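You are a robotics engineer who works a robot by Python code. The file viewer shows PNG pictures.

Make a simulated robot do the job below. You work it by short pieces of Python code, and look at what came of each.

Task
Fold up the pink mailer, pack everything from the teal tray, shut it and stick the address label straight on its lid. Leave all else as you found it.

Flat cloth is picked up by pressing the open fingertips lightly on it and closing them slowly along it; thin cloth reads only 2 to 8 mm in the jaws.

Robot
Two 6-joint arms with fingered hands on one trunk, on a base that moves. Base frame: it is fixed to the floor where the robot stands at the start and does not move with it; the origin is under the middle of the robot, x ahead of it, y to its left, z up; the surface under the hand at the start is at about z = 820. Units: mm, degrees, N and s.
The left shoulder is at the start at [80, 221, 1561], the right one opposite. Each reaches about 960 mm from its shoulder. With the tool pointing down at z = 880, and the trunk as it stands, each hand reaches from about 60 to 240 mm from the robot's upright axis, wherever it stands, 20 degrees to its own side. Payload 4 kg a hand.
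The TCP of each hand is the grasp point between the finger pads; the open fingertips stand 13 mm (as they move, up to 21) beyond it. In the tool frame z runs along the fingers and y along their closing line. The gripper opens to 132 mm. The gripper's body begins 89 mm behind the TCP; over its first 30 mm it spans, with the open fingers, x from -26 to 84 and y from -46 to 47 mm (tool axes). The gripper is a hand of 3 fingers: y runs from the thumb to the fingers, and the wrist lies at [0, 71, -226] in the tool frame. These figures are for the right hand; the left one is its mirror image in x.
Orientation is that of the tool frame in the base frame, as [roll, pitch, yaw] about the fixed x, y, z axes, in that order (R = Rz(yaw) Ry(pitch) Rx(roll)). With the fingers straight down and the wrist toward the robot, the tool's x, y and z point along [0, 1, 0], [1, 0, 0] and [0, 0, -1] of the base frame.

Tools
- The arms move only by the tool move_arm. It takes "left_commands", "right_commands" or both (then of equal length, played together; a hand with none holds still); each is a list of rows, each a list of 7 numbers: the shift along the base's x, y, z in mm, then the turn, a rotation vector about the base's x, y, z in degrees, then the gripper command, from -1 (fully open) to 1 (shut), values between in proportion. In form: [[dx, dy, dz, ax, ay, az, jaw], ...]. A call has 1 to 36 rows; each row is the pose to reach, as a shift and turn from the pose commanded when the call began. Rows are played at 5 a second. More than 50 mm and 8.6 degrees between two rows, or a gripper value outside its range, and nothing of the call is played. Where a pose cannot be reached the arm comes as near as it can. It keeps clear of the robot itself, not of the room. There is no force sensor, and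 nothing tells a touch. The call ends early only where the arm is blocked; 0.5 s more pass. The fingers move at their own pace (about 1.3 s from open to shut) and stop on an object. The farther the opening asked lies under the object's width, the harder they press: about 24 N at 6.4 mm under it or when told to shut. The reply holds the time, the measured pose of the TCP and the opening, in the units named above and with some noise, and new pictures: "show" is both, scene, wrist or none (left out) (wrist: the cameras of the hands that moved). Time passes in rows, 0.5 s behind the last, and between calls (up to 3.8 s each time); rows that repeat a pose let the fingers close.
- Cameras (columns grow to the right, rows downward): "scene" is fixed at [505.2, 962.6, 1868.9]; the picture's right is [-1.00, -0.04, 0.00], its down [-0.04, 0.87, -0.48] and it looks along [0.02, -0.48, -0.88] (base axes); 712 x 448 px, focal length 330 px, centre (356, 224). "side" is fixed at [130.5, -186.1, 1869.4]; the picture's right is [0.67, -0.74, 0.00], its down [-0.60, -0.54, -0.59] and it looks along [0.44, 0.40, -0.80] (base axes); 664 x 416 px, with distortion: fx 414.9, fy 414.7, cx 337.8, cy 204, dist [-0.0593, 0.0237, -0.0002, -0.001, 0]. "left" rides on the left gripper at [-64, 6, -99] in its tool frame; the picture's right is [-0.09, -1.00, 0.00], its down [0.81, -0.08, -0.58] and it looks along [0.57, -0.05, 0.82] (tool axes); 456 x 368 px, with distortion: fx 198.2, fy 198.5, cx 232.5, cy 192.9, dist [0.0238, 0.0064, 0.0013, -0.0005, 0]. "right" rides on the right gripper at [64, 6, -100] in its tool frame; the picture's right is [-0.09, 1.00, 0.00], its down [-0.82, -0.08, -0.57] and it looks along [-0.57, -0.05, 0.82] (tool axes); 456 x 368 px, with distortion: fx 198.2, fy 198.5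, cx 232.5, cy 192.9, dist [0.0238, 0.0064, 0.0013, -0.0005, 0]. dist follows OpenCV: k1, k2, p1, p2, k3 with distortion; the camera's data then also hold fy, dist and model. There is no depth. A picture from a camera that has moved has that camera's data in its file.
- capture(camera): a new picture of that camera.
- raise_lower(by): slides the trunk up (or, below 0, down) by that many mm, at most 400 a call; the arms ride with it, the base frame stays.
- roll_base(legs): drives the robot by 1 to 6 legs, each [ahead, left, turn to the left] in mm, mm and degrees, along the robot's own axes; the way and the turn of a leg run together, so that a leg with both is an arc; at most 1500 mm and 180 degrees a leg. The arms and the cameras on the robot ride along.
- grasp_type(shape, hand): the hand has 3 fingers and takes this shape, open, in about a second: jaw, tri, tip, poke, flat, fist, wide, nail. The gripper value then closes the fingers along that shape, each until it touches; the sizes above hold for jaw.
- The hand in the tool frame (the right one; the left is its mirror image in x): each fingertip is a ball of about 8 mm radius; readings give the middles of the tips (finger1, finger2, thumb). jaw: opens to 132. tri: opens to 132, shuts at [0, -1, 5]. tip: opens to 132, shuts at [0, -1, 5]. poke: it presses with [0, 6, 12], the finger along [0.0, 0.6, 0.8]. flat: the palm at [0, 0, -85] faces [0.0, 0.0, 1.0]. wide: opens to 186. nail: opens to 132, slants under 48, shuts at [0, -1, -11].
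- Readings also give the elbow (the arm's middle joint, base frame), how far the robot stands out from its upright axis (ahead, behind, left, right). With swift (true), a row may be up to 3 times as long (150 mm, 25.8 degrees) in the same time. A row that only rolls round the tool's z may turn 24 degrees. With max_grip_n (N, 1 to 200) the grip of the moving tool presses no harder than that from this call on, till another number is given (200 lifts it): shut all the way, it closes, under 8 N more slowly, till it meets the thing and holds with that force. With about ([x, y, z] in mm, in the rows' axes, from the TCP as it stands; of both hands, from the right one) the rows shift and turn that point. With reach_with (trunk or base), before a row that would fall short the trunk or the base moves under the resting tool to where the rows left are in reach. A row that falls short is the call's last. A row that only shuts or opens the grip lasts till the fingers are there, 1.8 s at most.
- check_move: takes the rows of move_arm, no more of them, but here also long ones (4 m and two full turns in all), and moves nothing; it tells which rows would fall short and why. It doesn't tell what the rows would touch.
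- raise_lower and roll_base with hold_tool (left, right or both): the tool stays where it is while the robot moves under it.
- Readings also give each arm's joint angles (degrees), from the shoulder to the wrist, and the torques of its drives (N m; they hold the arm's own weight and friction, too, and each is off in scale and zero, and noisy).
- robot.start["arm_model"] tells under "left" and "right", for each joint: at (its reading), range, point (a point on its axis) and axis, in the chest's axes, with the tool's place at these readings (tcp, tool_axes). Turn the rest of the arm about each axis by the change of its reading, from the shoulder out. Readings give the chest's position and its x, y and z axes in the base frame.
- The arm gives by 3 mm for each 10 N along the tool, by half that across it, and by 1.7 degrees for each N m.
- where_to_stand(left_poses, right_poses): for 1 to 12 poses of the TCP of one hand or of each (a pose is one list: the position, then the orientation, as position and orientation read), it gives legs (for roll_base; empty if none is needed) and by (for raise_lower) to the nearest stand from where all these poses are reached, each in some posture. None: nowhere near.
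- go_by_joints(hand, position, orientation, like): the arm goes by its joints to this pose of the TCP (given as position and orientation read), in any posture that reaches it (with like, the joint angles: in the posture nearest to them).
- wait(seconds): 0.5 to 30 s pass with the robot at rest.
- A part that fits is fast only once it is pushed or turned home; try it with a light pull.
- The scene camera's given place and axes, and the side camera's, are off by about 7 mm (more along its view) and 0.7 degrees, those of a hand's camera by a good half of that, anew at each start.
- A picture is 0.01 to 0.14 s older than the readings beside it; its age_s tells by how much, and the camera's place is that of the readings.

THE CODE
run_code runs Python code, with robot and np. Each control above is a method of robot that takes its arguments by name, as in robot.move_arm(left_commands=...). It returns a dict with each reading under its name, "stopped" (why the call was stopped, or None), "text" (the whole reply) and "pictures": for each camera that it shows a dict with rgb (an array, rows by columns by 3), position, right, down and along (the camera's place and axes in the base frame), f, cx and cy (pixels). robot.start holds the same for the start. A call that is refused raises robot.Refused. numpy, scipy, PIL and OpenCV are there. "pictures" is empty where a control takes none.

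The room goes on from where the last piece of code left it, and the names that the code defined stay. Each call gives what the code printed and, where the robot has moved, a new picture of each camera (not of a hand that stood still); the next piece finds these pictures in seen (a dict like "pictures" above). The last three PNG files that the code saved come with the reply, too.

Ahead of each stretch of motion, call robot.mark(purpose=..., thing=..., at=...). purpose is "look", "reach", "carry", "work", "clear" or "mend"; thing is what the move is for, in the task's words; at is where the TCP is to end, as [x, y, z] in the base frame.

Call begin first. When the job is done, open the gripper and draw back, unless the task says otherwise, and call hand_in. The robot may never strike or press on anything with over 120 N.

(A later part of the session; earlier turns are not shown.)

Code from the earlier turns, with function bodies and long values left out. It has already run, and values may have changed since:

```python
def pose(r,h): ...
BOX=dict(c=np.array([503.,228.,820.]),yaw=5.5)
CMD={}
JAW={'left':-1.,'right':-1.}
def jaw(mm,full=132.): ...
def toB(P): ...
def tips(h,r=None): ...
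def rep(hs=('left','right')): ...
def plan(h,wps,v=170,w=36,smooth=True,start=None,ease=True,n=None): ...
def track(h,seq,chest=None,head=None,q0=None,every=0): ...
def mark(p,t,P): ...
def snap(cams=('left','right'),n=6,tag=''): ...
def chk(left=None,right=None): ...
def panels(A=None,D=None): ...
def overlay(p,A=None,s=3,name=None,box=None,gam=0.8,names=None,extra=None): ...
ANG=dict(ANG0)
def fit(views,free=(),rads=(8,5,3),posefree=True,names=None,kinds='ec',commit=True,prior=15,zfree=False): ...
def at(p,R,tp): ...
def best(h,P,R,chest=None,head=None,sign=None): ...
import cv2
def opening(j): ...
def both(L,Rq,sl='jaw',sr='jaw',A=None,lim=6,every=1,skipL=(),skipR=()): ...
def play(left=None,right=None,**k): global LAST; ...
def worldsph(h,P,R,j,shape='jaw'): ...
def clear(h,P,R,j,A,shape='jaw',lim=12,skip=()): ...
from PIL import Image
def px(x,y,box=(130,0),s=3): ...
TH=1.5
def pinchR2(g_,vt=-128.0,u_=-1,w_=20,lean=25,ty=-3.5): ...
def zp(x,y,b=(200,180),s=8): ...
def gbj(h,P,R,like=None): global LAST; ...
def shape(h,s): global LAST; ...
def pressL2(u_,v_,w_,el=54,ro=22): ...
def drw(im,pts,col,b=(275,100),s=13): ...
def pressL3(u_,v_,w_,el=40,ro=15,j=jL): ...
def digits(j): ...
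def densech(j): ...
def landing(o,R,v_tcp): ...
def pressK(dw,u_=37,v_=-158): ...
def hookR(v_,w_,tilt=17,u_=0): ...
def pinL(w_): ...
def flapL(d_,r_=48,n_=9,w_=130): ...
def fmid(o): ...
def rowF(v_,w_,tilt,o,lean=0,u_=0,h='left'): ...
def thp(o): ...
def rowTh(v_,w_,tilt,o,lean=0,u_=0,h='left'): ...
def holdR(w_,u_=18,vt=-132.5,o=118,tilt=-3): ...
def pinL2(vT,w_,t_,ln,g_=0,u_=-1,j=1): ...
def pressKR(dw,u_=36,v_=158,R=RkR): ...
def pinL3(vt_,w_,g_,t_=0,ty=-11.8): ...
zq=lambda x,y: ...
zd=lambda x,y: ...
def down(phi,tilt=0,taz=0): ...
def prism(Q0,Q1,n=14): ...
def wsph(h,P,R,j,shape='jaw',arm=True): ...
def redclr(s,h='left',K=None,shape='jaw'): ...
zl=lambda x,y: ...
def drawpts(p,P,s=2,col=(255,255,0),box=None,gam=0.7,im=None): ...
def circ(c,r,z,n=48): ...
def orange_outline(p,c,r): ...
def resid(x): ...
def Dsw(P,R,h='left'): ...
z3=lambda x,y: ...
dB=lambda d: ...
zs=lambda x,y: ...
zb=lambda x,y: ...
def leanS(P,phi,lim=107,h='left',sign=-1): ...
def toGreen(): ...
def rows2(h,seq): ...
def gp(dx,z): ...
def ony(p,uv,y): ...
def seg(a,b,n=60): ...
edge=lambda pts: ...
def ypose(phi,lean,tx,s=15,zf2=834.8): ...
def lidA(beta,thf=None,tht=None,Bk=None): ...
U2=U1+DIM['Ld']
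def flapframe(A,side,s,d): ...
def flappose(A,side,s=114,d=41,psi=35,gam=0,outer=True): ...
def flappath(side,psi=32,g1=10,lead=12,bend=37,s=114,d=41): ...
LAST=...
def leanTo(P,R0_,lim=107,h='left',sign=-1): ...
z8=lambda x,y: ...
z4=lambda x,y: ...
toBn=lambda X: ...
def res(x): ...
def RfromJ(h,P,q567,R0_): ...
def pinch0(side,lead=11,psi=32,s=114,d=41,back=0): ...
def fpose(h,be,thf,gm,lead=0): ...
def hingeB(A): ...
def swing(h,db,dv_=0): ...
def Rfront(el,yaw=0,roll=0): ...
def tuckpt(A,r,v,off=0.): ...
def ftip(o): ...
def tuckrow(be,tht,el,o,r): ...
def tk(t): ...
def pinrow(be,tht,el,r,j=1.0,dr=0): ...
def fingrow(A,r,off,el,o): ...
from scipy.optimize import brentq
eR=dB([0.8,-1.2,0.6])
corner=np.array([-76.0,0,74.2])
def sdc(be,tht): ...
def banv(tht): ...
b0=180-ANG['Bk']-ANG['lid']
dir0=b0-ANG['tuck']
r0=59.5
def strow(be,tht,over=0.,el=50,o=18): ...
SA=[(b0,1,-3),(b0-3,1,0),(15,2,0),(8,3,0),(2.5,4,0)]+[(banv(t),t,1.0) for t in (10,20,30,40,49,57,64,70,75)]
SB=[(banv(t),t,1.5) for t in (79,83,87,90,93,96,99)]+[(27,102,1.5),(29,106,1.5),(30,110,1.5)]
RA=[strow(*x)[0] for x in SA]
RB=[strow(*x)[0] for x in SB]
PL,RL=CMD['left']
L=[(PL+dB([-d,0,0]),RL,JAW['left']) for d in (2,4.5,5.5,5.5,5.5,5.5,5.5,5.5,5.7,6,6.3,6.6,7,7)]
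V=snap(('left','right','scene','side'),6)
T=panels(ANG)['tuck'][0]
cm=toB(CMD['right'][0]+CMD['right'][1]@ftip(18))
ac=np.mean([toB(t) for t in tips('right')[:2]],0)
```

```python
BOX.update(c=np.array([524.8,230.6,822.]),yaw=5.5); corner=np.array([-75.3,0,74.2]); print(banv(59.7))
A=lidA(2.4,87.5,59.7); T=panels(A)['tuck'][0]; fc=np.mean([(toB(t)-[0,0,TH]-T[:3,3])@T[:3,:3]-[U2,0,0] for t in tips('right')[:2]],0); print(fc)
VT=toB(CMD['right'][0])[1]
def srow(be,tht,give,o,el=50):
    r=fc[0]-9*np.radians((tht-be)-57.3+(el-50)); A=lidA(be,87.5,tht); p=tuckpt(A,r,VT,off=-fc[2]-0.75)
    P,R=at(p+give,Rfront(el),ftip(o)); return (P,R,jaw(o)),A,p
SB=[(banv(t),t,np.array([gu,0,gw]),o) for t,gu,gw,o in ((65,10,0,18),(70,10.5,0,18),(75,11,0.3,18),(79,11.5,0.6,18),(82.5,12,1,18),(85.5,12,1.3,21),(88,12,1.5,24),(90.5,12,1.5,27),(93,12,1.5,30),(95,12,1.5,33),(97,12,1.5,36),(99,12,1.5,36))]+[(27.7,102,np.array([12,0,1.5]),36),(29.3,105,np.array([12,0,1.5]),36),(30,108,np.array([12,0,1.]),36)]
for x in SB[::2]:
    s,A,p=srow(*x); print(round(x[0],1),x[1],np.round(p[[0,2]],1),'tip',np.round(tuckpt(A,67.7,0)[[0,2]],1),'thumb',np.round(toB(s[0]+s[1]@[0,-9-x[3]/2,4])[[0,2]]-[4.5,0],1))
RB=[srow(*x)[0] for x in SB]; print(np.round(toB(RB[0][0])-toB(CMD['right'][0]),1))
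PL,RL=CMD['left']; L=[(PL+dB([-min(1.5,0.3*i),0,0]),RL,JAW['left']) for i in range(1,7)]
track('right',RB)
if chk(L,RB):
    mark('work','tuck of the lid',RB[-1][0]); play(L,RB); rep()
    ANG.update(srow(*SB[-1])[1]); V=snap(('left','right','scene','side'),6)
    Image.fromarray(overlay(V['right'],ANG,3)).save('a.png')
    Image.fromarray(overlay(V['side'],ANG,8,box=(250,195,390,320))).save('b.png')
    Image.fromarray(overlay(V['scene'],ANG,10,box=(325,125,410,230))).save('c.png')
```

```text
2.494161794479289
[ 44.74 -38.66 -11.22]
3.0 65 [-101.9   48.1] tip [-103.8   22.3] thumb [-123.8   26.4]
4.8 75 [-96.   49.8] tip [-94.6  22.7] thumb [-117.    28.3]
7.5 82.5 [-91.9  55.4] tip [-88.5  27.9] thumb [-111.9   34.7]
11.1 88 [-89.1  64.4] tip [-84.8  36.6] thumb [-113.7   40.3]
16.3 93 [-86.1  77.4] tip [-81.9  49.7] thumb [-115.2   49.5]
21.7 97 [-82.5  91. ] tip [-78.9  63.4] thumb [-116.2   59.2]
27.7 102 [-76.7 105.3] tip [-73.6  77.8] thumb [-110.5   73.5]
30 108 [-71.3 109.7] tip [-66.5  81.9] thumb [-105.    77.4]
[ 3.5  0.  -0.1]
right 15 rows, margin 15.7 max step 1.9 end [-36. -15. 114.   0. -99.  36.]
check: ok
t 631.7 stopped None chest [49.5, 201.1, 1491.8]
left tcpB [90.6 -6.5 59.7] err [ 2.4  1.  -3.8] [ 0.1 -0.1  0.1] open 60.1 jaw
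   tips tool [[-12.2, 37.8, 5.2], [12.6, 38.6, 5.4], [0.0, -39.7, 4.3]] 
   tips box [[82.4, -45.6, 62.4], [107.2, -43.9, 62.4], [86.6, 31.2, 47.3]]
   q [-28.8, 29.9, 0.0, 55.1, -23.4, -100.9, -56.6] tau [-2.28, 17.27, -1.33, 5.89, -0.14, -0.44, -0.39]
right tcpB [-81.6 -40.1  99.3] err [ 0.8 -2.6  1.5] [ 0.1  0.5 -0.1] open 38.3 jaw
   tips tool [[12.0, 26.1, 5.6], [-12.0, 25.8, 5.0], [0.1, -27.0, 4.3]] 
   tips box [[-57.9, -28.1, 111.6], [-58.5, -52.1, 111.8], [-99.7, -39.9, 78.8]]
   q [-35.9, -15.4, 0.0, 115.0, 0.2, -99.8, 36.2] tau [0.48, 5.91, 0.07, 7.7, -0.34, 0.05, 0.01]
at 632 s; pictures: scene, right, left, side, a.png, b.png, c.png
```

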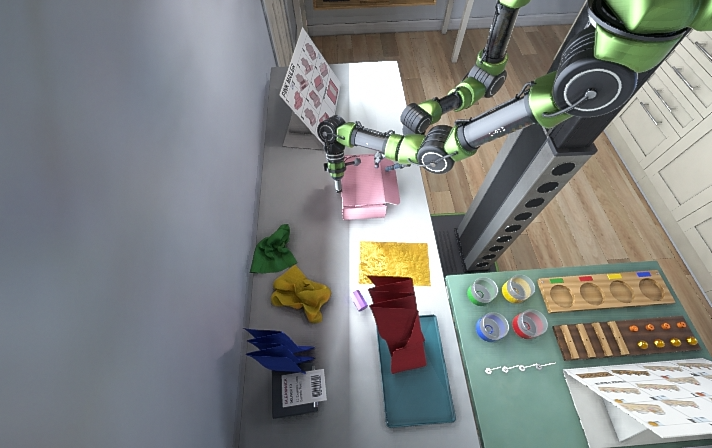

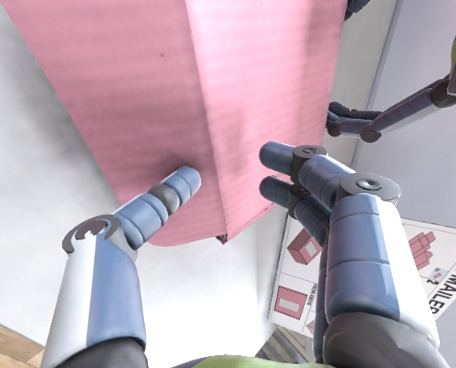

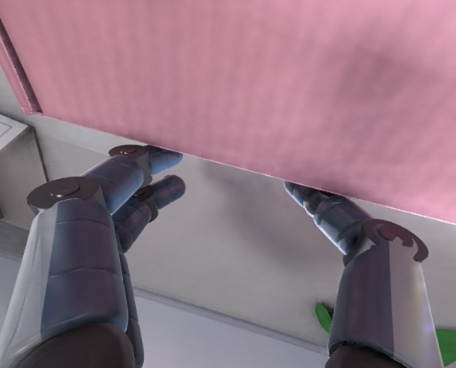

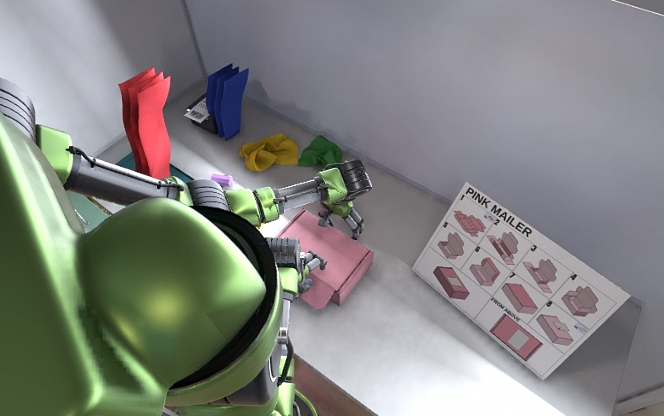

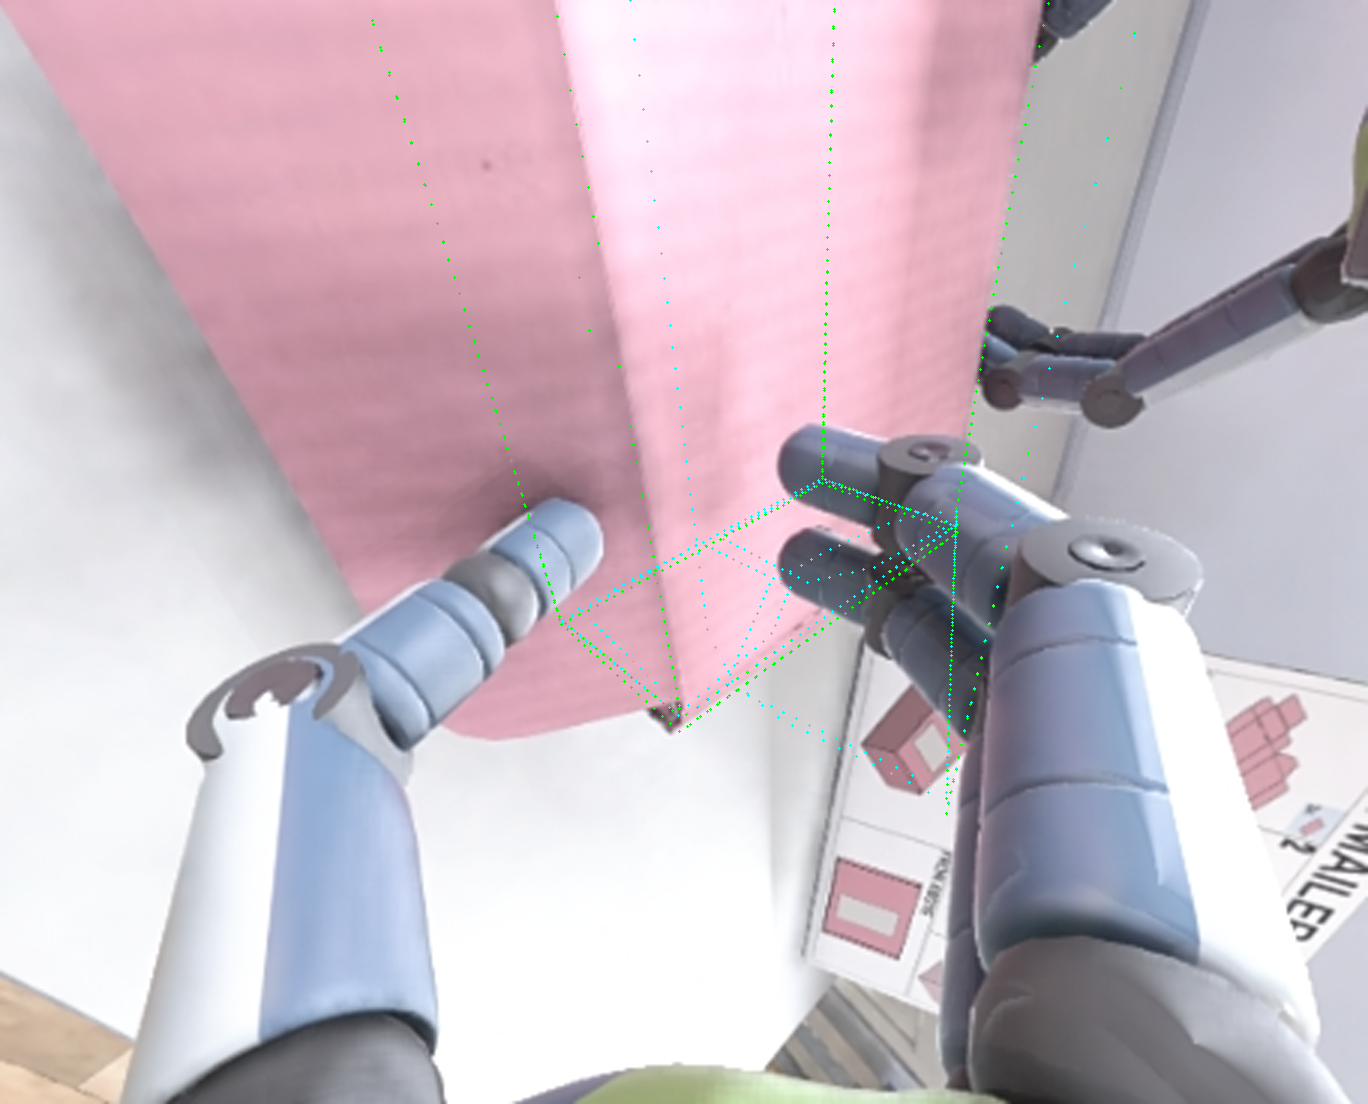

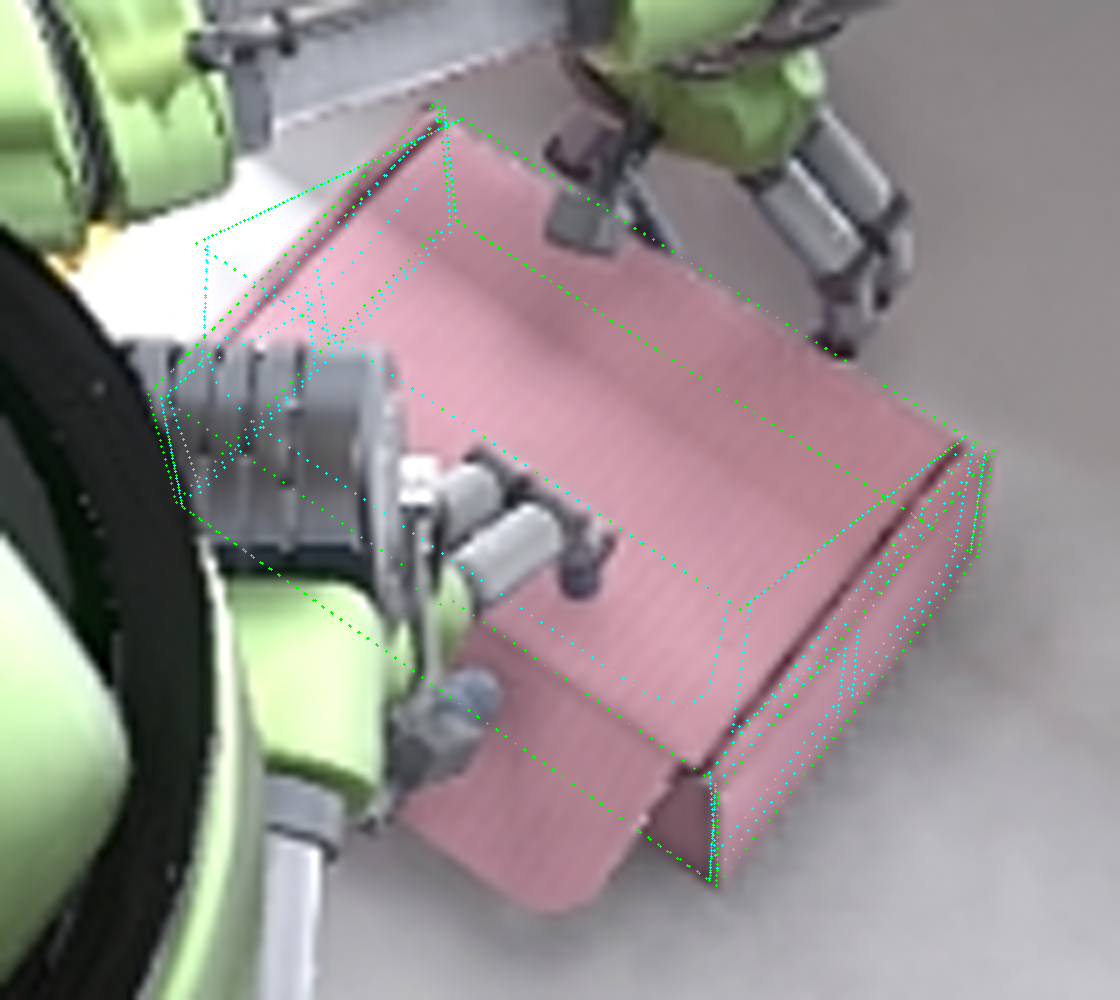

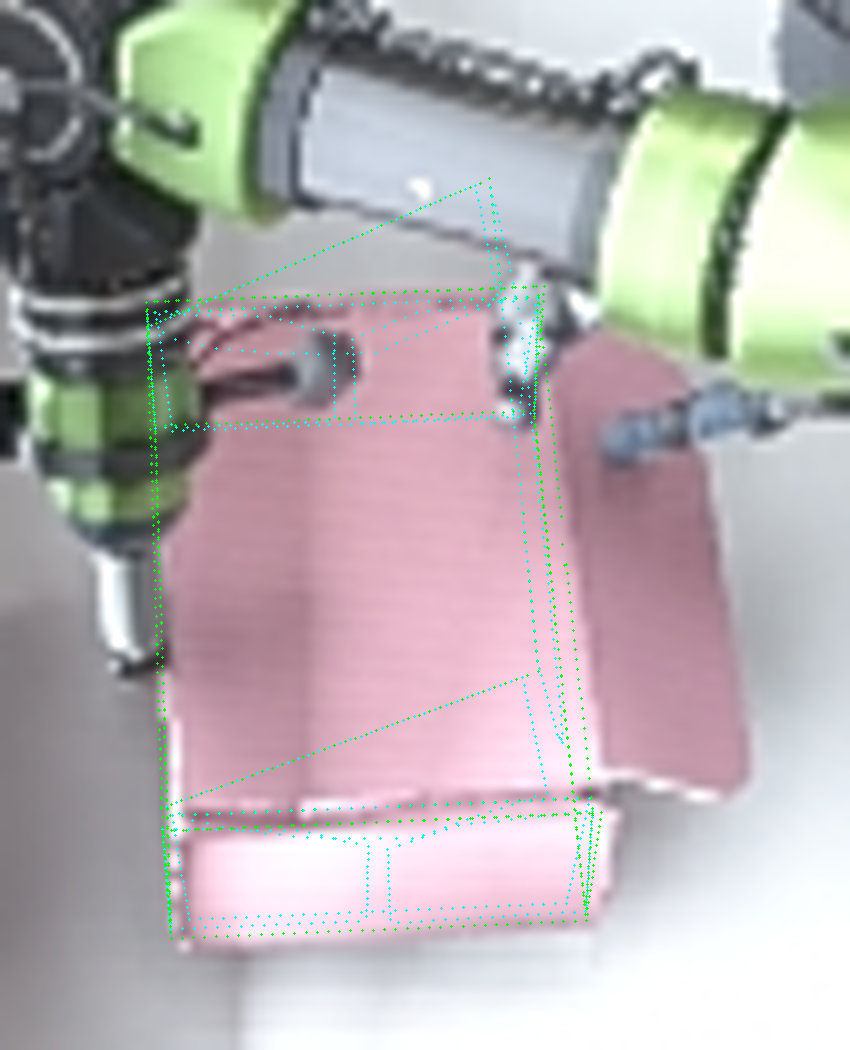

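```python
BOX.update(c=np.array([520.5,230.6,822.]),yaw=5.5); ANG.update(lidA(2,87.5,32))
fit([V['right'],V['side'],V['scene'],V['left']],free=('lid','tuck'),rads=(10,6,4,3)); print(180-ANG['Bk']-ANG['lid'])
Image.fromarray(np.hstack([overlay(V['left'],ANG,2),overlay(V['right'],ANG,2)])).save('a.png')
Image.fromarray(overlay(V['side'],ANG,8,box=(250,195,390,320))).save('b.png')
Image.fromarray(overlay(V['scene'],ANG,10,box=(325,125,410,230))).save('c.png')
print(tuckpt(ANG,67.7,0),[np.round(toB(t),1) for t in tips('right')],clear('left',pose(LAST,'left')[0],CMD['left'][1],JAW['left'],ANG,lim=8))
```

```text
fit n [58, 63, 67, 22] med 0.20 c [518.37 230.06 822.  ] yaw 6.20 {'lid': 87.9, 'tuck': 32.7}
2.1071817233679724
[-130.05    0.     45.46] [array([-51.8, -27.6, 111.6]), array([-52.7, -51.6, 111.8]), array([-93.7, -38.8,  78.8])] f12/Bk:1 f1tip/Bk:2 f12/lid:2 th1/Bk:4 th2/Bk:4 th1/lid:5 th2/lid:7 thtip/Bk:7 f1tip/lid:8
at 632 s; pictures: a.png, b.png, c.png
```

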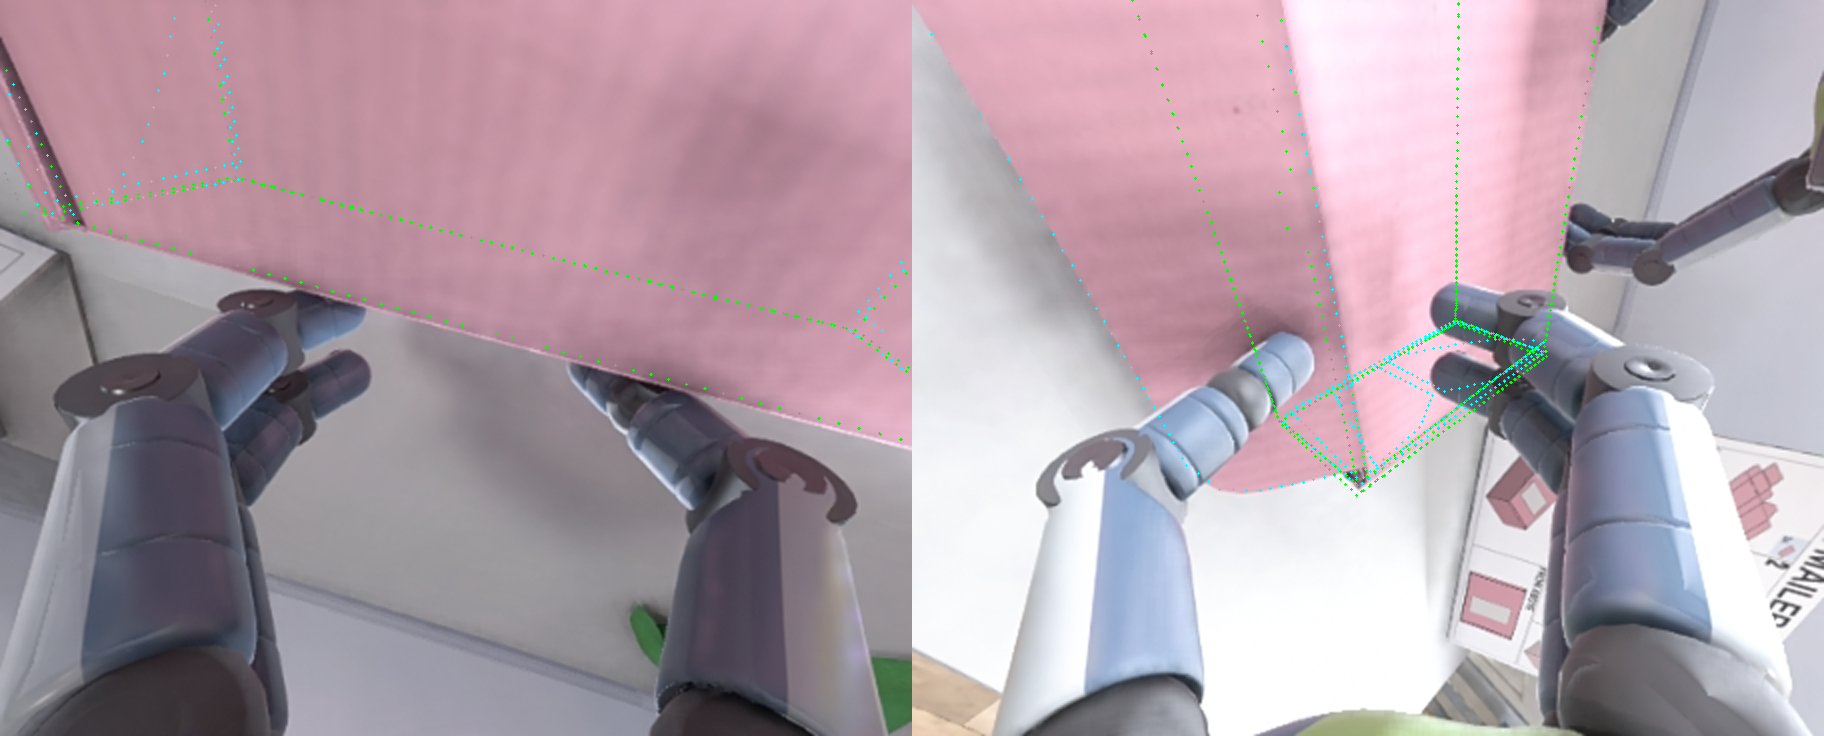

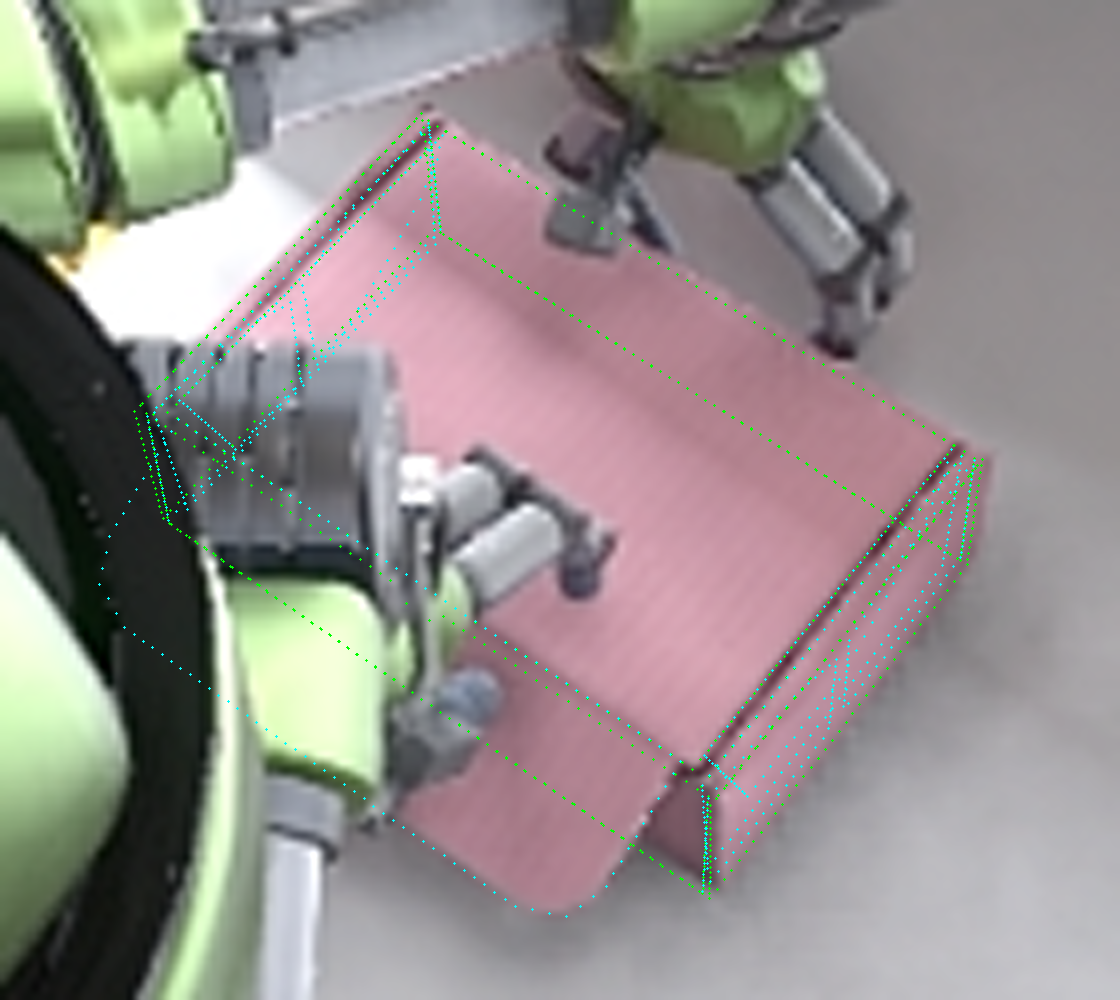

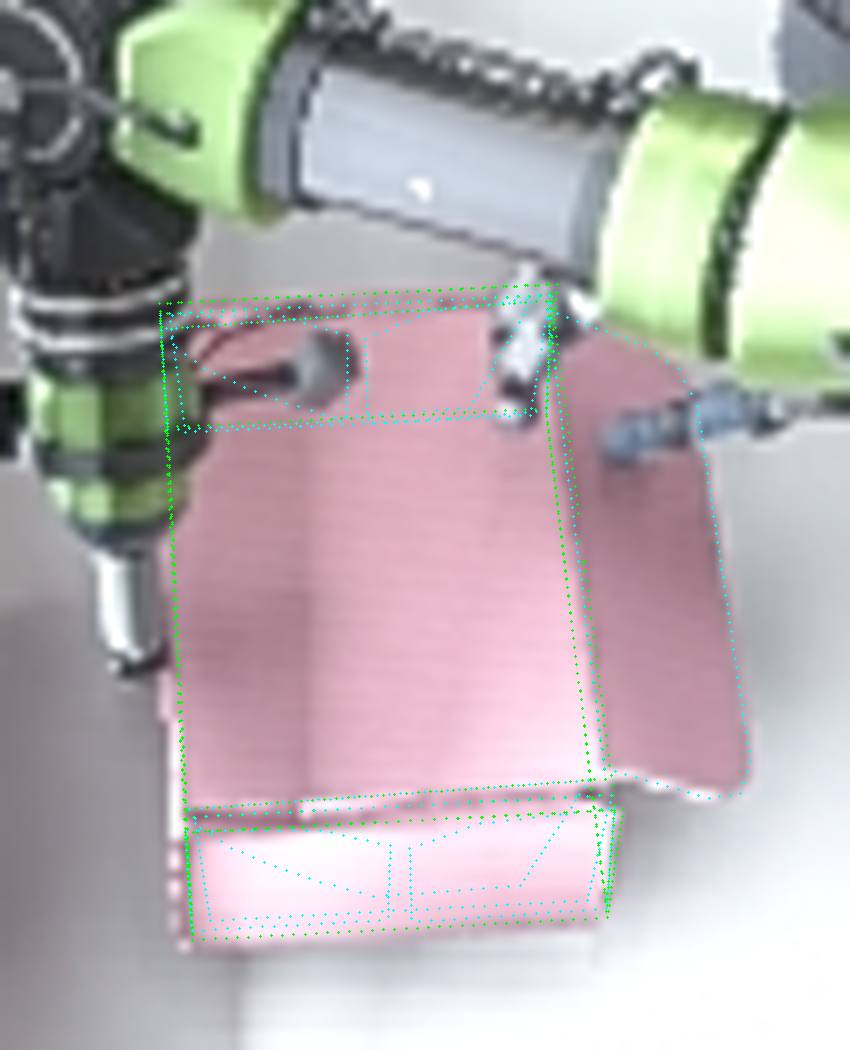

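```python
print(ANG, VT, eR)
V=snap(('left','right','scene','side'),4)
Image.fromarray(cv2.resize(V['right']['rgb'],None,fx=2,fy=2,interpolation=cv2.INTER_CUBIC)).save('r.png')
Image.fromarray(cv2.resize(V['scene']['rgb'],None,fx=2,fy=2,interpolation=cv2.INTER_CUBIC)).save('sc.png')
Image.fromarray(cv2.resize(V['side']['rgb'],None,fx=2,fy=2,interpolation=cv2.INTER_CUBIC)).save('sd.png')
```

```text
{'F': 92, 'Bk': 90, 'lid': 87.89281827663203, 'tuck': 32.732668794599114, 'eFL': 90, 'eFR': 90, 'eBL': 90, 'eBR': 90, 'dL': 87.5, 'dR': 87.5, 'oL': 90, 'oR': 90, 'sL': 86, 'sR': 82, 'iL': 94, 'iR': 98} -37.50610793129833 [ 0.9  -1.13  0.6 ]
at 632 s; pictures: r.png, sc.png, sd.png
```

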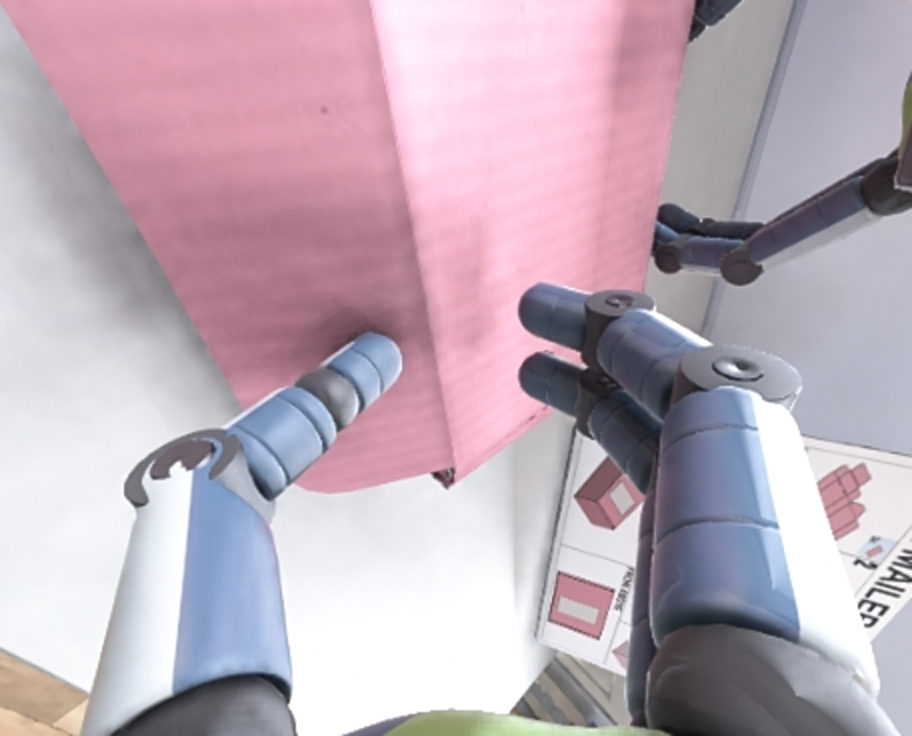

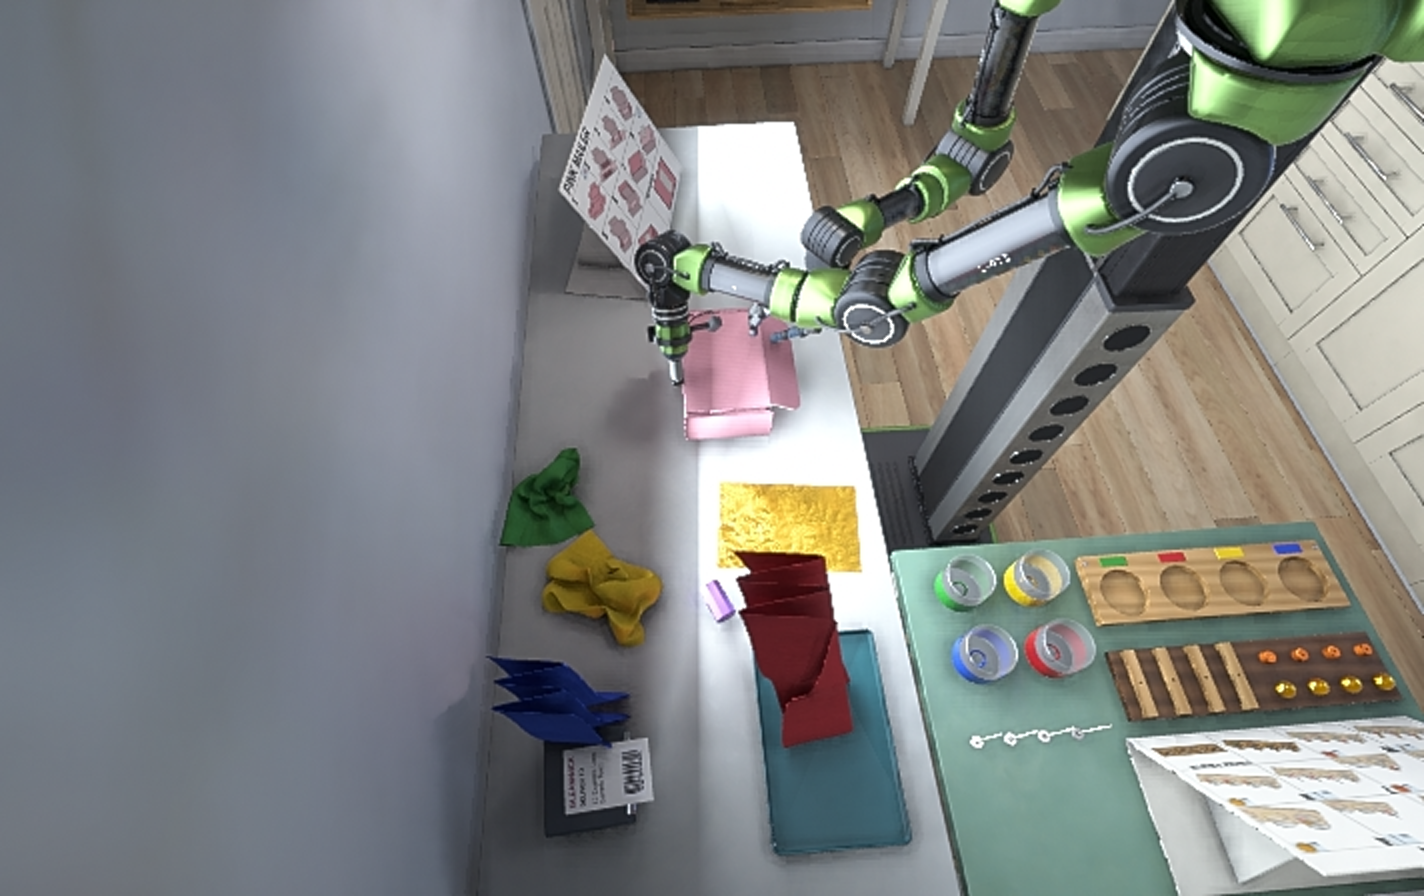

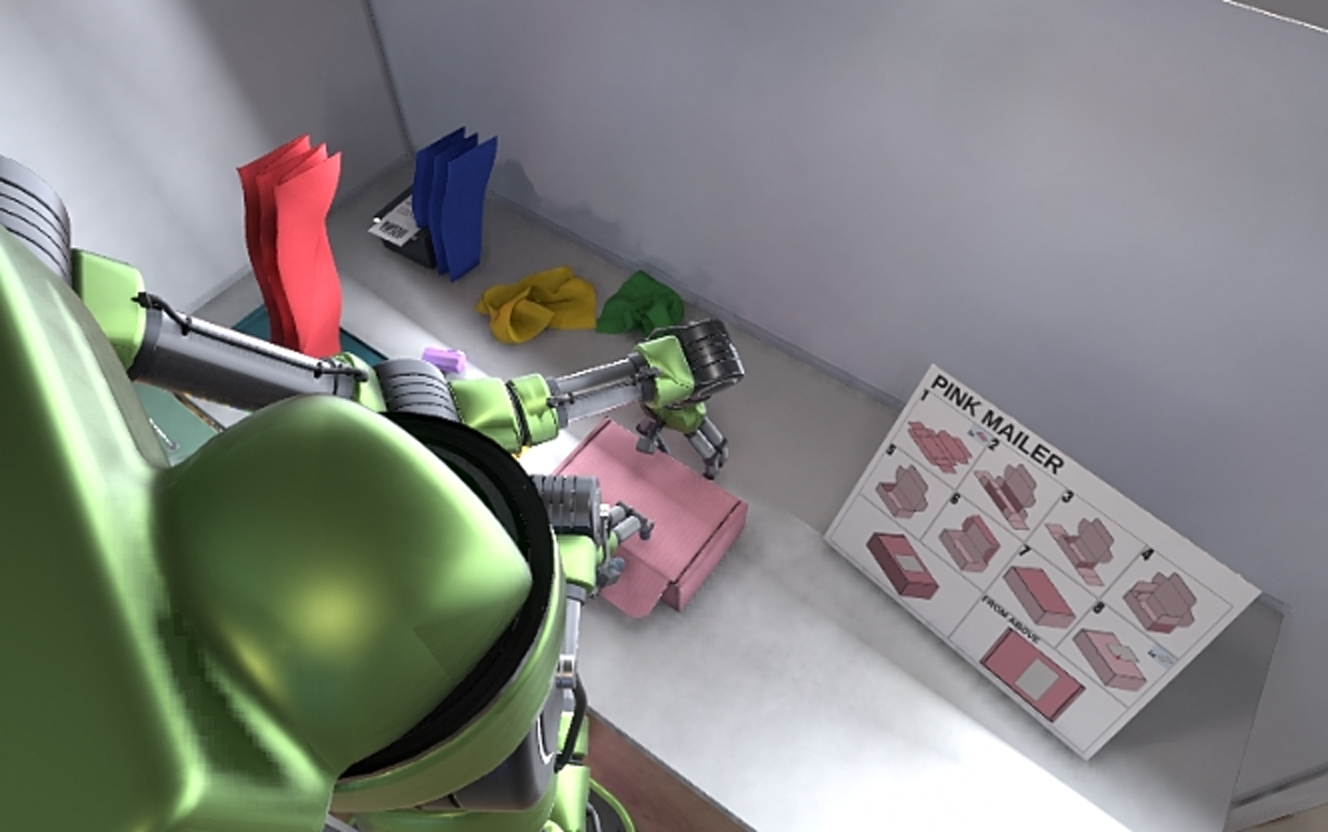

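```python
def thtip(o): return np.array([0,-9-o/2,4.0])
def throw(p,el,o):
    P,R=at(p,Rfront(el),thtip(o)); return (P-eR,R,jaw(o))
def throwA(A,r,off,el,o):
    return throw(tuckpt(A,r,VT,off=off),el,o)
rep()
w=[throw((-125,VT,74),42,46),throw((-149,VT,52),33,54),throw((-146,VT,29),28,56),throw((-124,VT,28),28,56)]
S1=plan('right',w,v=110,w=25)
both(None,S1,lim=8)
chk(None,S1)
print(len(S1))
for be,el,o in ((2,28,56),(10,25,52),(20,20,46),(30,15,40),(40,10,34)):
    A=lidA(be,87.5,30); s=throwA(A,54,-8.75,el,o)
    print(be,np.round(tuckpt(A,54,VT,-8.75),1),clear('right',*s,A,lim=8),np.round(best('right',s[0],s[1])[1]))
```

```text
t 631.7 stopped None chest [49.5, 201.1, 1491.8]
left tcpB [97.  -7.8 59.7] err [ 2.4  0.9 -3.8] [ 0.1 -0.1  0.1] open 60.1 jaw
   tips tool [[-12.2, 37.8, 5.2], [12.6, 38.6, 5.4], [0.0, -39.7, 4.3]] 
   tips box [[88.3, -46.8, 62.4], [113.1, -45.3, 62.4], [93.5, 30.0, 47.3]]
   q [-28.8, 29.9, 0.0, 55.1, -23.4, -100.9, -56.6] tau [-2.28, 17.27, -1.33, 5.89, -0.14, -0.44, -0.39]
right tcpB [-75.7 -39.2  99.3] err [ 0.7 -2.6  1.5] [ 0.1  0.5 -0.1] open 38.3 jaw
   tips tool [[12.0, 26.1, 5.6], [-12.0, 25.8, 5.0], [0.1, -27.0, 4.3]] 
   tips box [[-51.8, -27.6, 111.6], [-52.7, -51.6, 111.8], [-93.7, -38.8, 78.8]]
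   q [-35.9, -15.4, 0.0, 115.0, 0.2, -99.8, 36.2] tau [0.48, 5.91, 0.07, 7.7, -0.34, 0.05, 0.01]
hand-hand min (78, 'cam', 'f12') row 0 of 7
  left 0 f12/Bk:-1 f1tip/Bk:-1 f12/lid:0 th2/Bk:2 th1/Bk:2 th1/lid:3 th2/lid:3 f1tip/lid:4 thtip/Bk:4
  right 0 thtip/tuck:5
  right 6 th2/tuck:7
check: ok
7
2 [-115.3  -37.5   46.6] th2/tuck:-8 thtip/tuck:0 th1/tuck:4 [-53. -26.   0. 111. -18. -72.  56.]
10 [-117.3  -37.5   73.6] th2/tuck:-7 thtip/tuck:0 th1/tuck:4 [-56. -28.   0. 115. -21. -73.  59.]
20 [-114.4  -37.5  107.3] th2/tuck:-3 thtip/tuck:0 th1/tuck:6 [-59. -29.   0. 118. -26. -74.  62.]
30 [-105.7  -37.5  140. ] thtip/tuck:1 th2/tuck:1 [-61. -30.   0. 121. -31. -75.  64.]
40 [-91.4 -37.5 170.6] thtip/tuck:1 th2/tuck:2 [-61. -30.   0. 123. -35. -74.  64.]
at 632 s; pictures: scene, side
```

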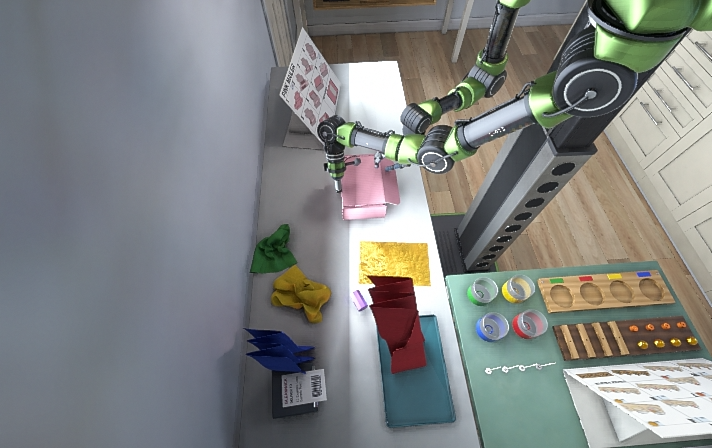

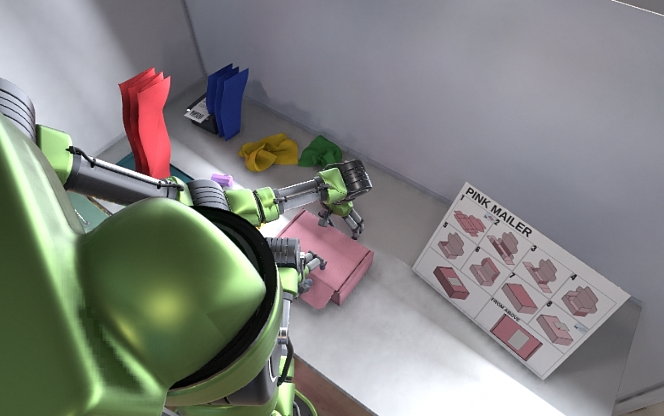

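```python
w=[throw((-125,VT,75),42,46),throw((-150,VT,54),33,54),throw((-148,VT,29),28,56),throw((-126,VT,27),28,56),throw((-119,VT,38),28,56)]
for be,el,o,off in ((10,24,52,-15),(22,18,46,-11)):
    w.append(throwA(lidA(be,87.5,30),54,off,el,o)+(60,))
S1=plan('right',w,v=90,w=22)
print(len(S1)); 
for s in S1: print(np.round(toB(s[0]+eR+s[1]@thtip(opening(s[2]))),0),end=' ')
if chk(None,S1):
    mark('work','pink mailer lid: lift by its tuck',S1[-1][0])
    play(None,S1); rep()
    V=snap(('left','right','scene','side'),4)
    ANG.update(lidA(22,87.5,30))
    fit([V['right'],V['left'],V['scene'],V['side']],('lid','tuck'))
    overlay(V['right'],ANG,2,'r.png'); overlay(V['scene'],ANG,6,'sc.png',box=(310,130,430,240)); overlay(V['side'],ANG,6,'sd.png',box=(260,190,390,320))
```

```text
14
[-103.  -38.   78.] [-120.  -37.   76.] [-136.  -37.   71.] [-149.  -38.   59.] [-149.  -38.   40.] [-144.  -38.   28.] [-124.  -38.   28.] [-118.  -38.   44.] [-117.  -38.   56.] [-115.  -38.   68.] [-114.  -38.   80.] [-113.  -38.   93.] [-113.  -38.  105.] [-113.  -38.  112.] check: ok
t 635.8 stopped None chest [49.2, 200.6, 1491.8]
left tcpB [96.8 -8.2 59.9] err [ 2.3  0.5 -3.6] [ 0.1 -0.1 -0. ] open 60.3 jaw
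   tips tool [[-11.8, 38.2, 6.1], [12.6, 38.6, 5.4], [0.0, -39.7, 4.3]] 
   tips box [[88.6, -47.7, 61.8], [112.9, -45.7, 62.6], [93.4, 29.6, 47.5]]
   q [-28.8, 29.9, 0.0, 55.1, -23.4, -100.8, -56.7] tau [-1.61, 17.56, -1.48, 6.49, -0.24, -0.16, -0.19]
right tcpB [-106.9  -37.6  143.3] err [ 0.6 -1.4  0.5] [-0.   0.3 -0.2] open 45.8 jaw
   tips tool [[12.0, 32.0, 5.1], [-12.7, 31.2, 4.9], [0.4, -32.2, 3.1]] 
   tips box [[-91.9, -25.7, 172.1], [-92.5, -50.4, 171.4], [-114.0, -37.2, 111.8]]
   q [-60.5, -29.6, 0.0, 118.5, -28.4, -73.9, 64.6] tau [-0.44, 1.33, 0.23, 7.25, -0.75, 0.3, 0.09]
fit n [36, 6, 59, 87] med 0.21 c [517.87 229.74 822.  ] yaw 6.09 {'lid': 68.4, 'tuck': 25.6}
at 636 s; pictures: scene, right, side, r.png, sc.png, sd.png
```

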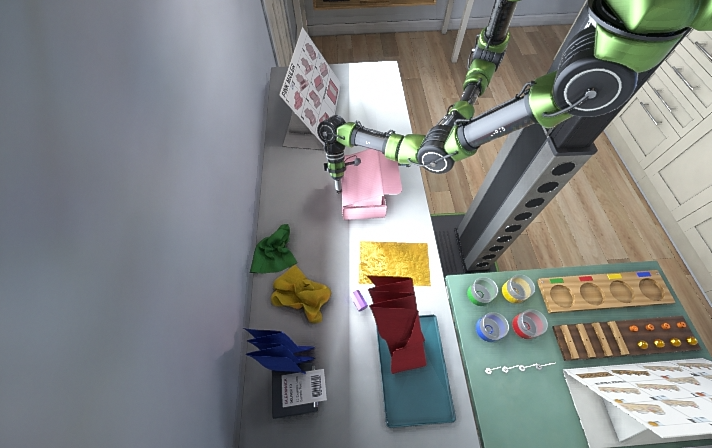

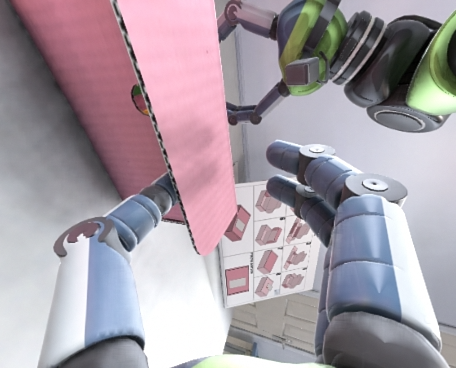

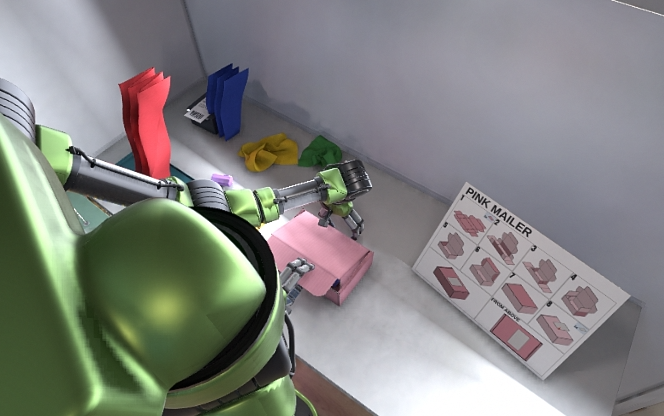

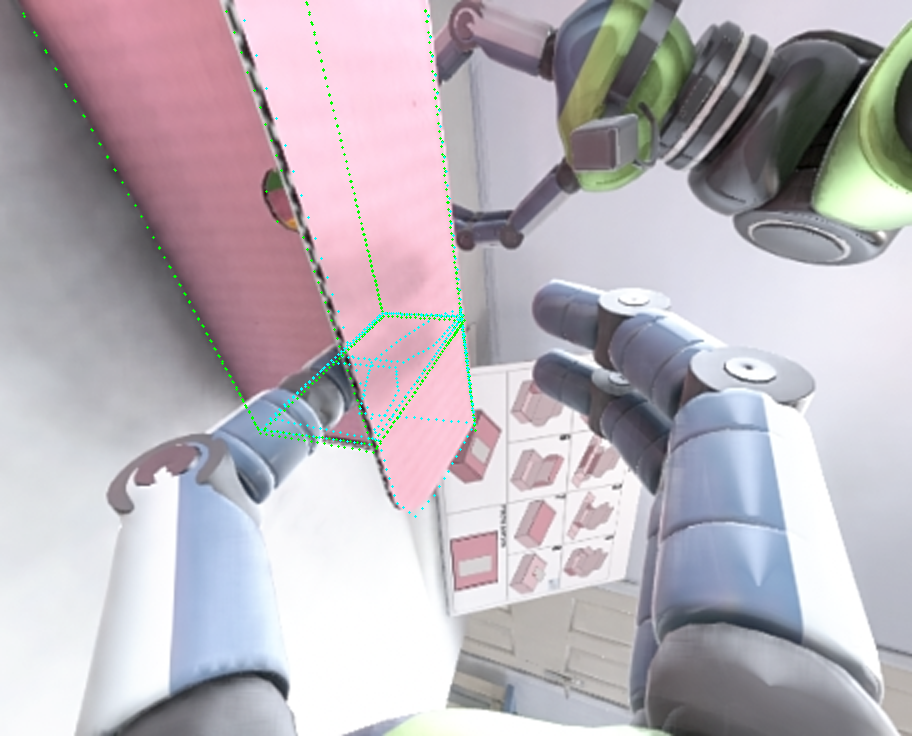

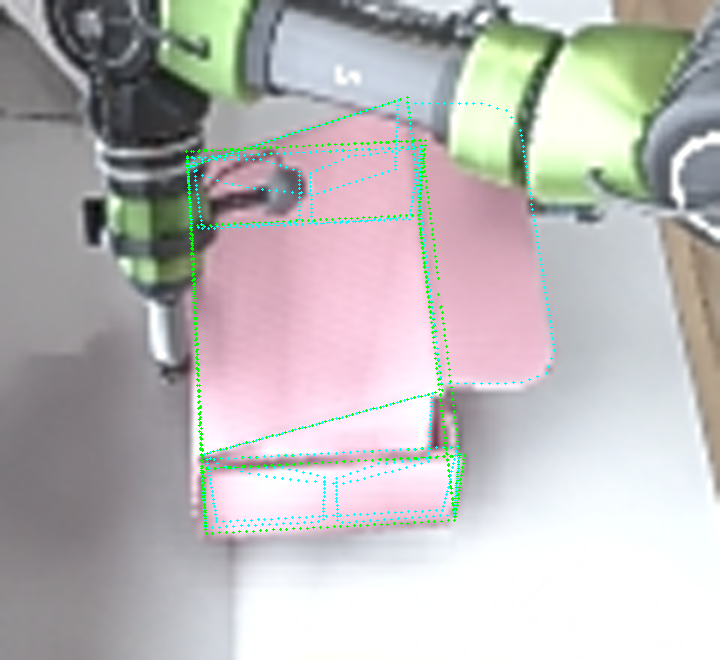

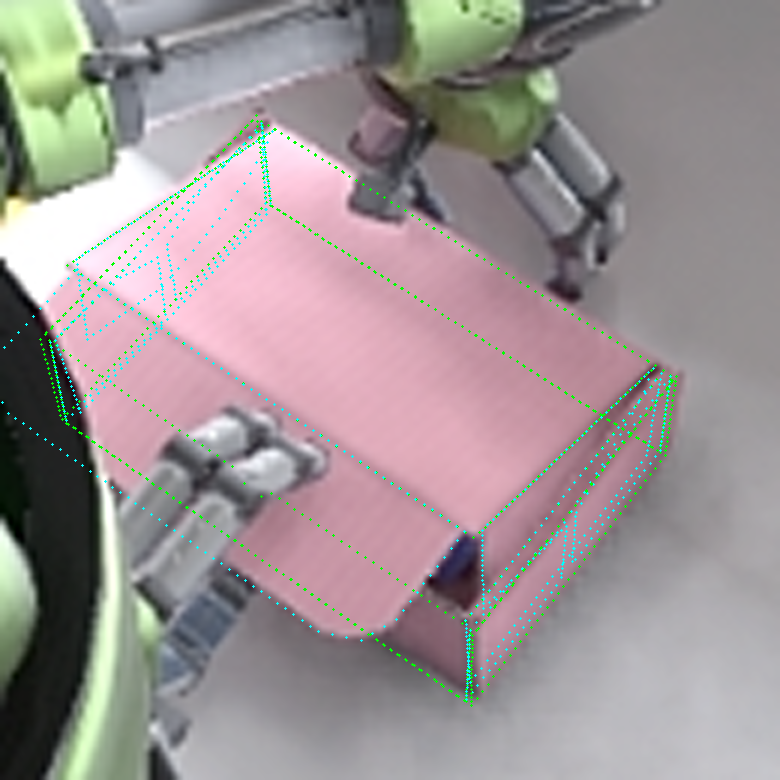

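```python
A0_=dict(ANG)
w=[throwA(lidA(32,87.5,26),53,-9,14,30),throwA(lidA(40,87.5,26),53,-8.75,13,8)]
S2=plan('right',w,v=60,w=20)
s,A=pinrow(40,26,13,53); S2+=[s,s]
print(len(S2),np.round(toB(S2[-3][0]),1),np.round(toB(s[0]),1))
for be,tht,el in ((40,26,13),(40,45,2),(40,60,-8),(40,75,-16),(40,90,-22),(40,100,-25),(41,110,-27),(42,120,-28)):
    s,A=pinrow(be,tht,el,53); b=best('right',s[0],s[1])
    print(be,tht,el,np.round(toB(s[0]),0),clear('right',s[0],s[1],jaw(2),A,lim=8),round(b[0]),np.round(b[1]))
    nm,pb,rr=worldsph('right',s[0],s[1],1.0); k=np.argmin(pb[:,2]-rr+1000*(pb[:,0]+rr<-240)); print('     low',nm[k],np.round(pb[k]),round(pb[k,2]-rr[k]))
```

```text
7 [-91.9 -36.3 187.2] [-92.9 -36.3 183.8]
40 26 13 [-93. -36. 184.] f1tip/tuck:-0 f2tip/tuck:-0 thtip/tuck:1 f12/tuck:2 f22/tuck:2 th2/tuck:3 25 [-59. -29.   0. 122. -32. -74.  63.]
     low th1 [-145.  -36.  161.] 150
40 45 2 [-95. -36. 166.] f2tip/tuck:-0 f1tip/tuck:-0 thtip/tuck:1 th2/tuck:2 f12/tuck:2 f22/tuck:2 35 [-65. -30.   0. 112. -47. -66.  78.]
     low body [-209.  -36.  150.] 122
40 60 -8 [-92. -36. 151.] f1tip/tuck:-0 f2tip/tuck:-0 thtip/tuck:0 th2/tuck:1 f12/tuck:3 f22/tuck:3 38 [-67. -28.   0. 102. -62. -62.  92.]
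     low body [-218.  -36.  113.] 85
40 75 -16 [-86. -36. 138.] f2tip/tuck:-0 f1tip/tuck:-0 thtip/tuck:-0 th2/tuck:-0 f12/tuck:3 f22/tuck:3 41 [-66. -24.   0.  91. -74. -60. 104.]
     low neck [-259.  -36.   89.] 53
40 90 -22 [-77. -36. 128.] th2/tuck:-2 thtip/tuck:-1 f2tip/tuck:-1 f1tip/tuck:-1 f22/tuck:3 f12/tuck:3 43 [-64. -21.   0.  82. -85. -58. 113.]
     low neck [-267.  -36.   51.] 15
40 100 -25 [-69. -36. 122.] th2/tuck:-4 thtip/tuck:-2 f2tip/tuck:-1 f1tip/tuck:-1 neck/table:-1 f12/tuck:3 f22/tuck:3 th1/F:3 wrist/table:7 46 [-61. -19.   0.  77. -92. -57. 118.]
     low neck [-255.  -36.   35.] -1
41 110 -27 [-60. -36. 120.] neck/table:-9 th1/F:-7 th2/tuck:-5 thtip/tuck:-3 wrist/table:-2 f2tip/tuck:-2 f1tip/tuck:-2 f12/tuck:3 f22/tuck:3 th0/F:7 48 [-59. -17.   0.  73. -96. -56. 121.]
     low neck [-242.  -36.   27.] -9
42 120 -28 [-50. -36. 119.] neck/table:-13 th1/F:-12 th2/tuck:-7 wrist/table:-7 thtip/tuck:-4 th0/F:-4 f1tip/tuck:-3 f2tip/tuck:-3 f22/tuck:2 f12/tuck:2 51 [-56. -15.   0.  71.  81.  55. -57.]
     low neck [-231.  -36.   23.] -13
at 636 s; pictures: none, as the robot has not moved
```

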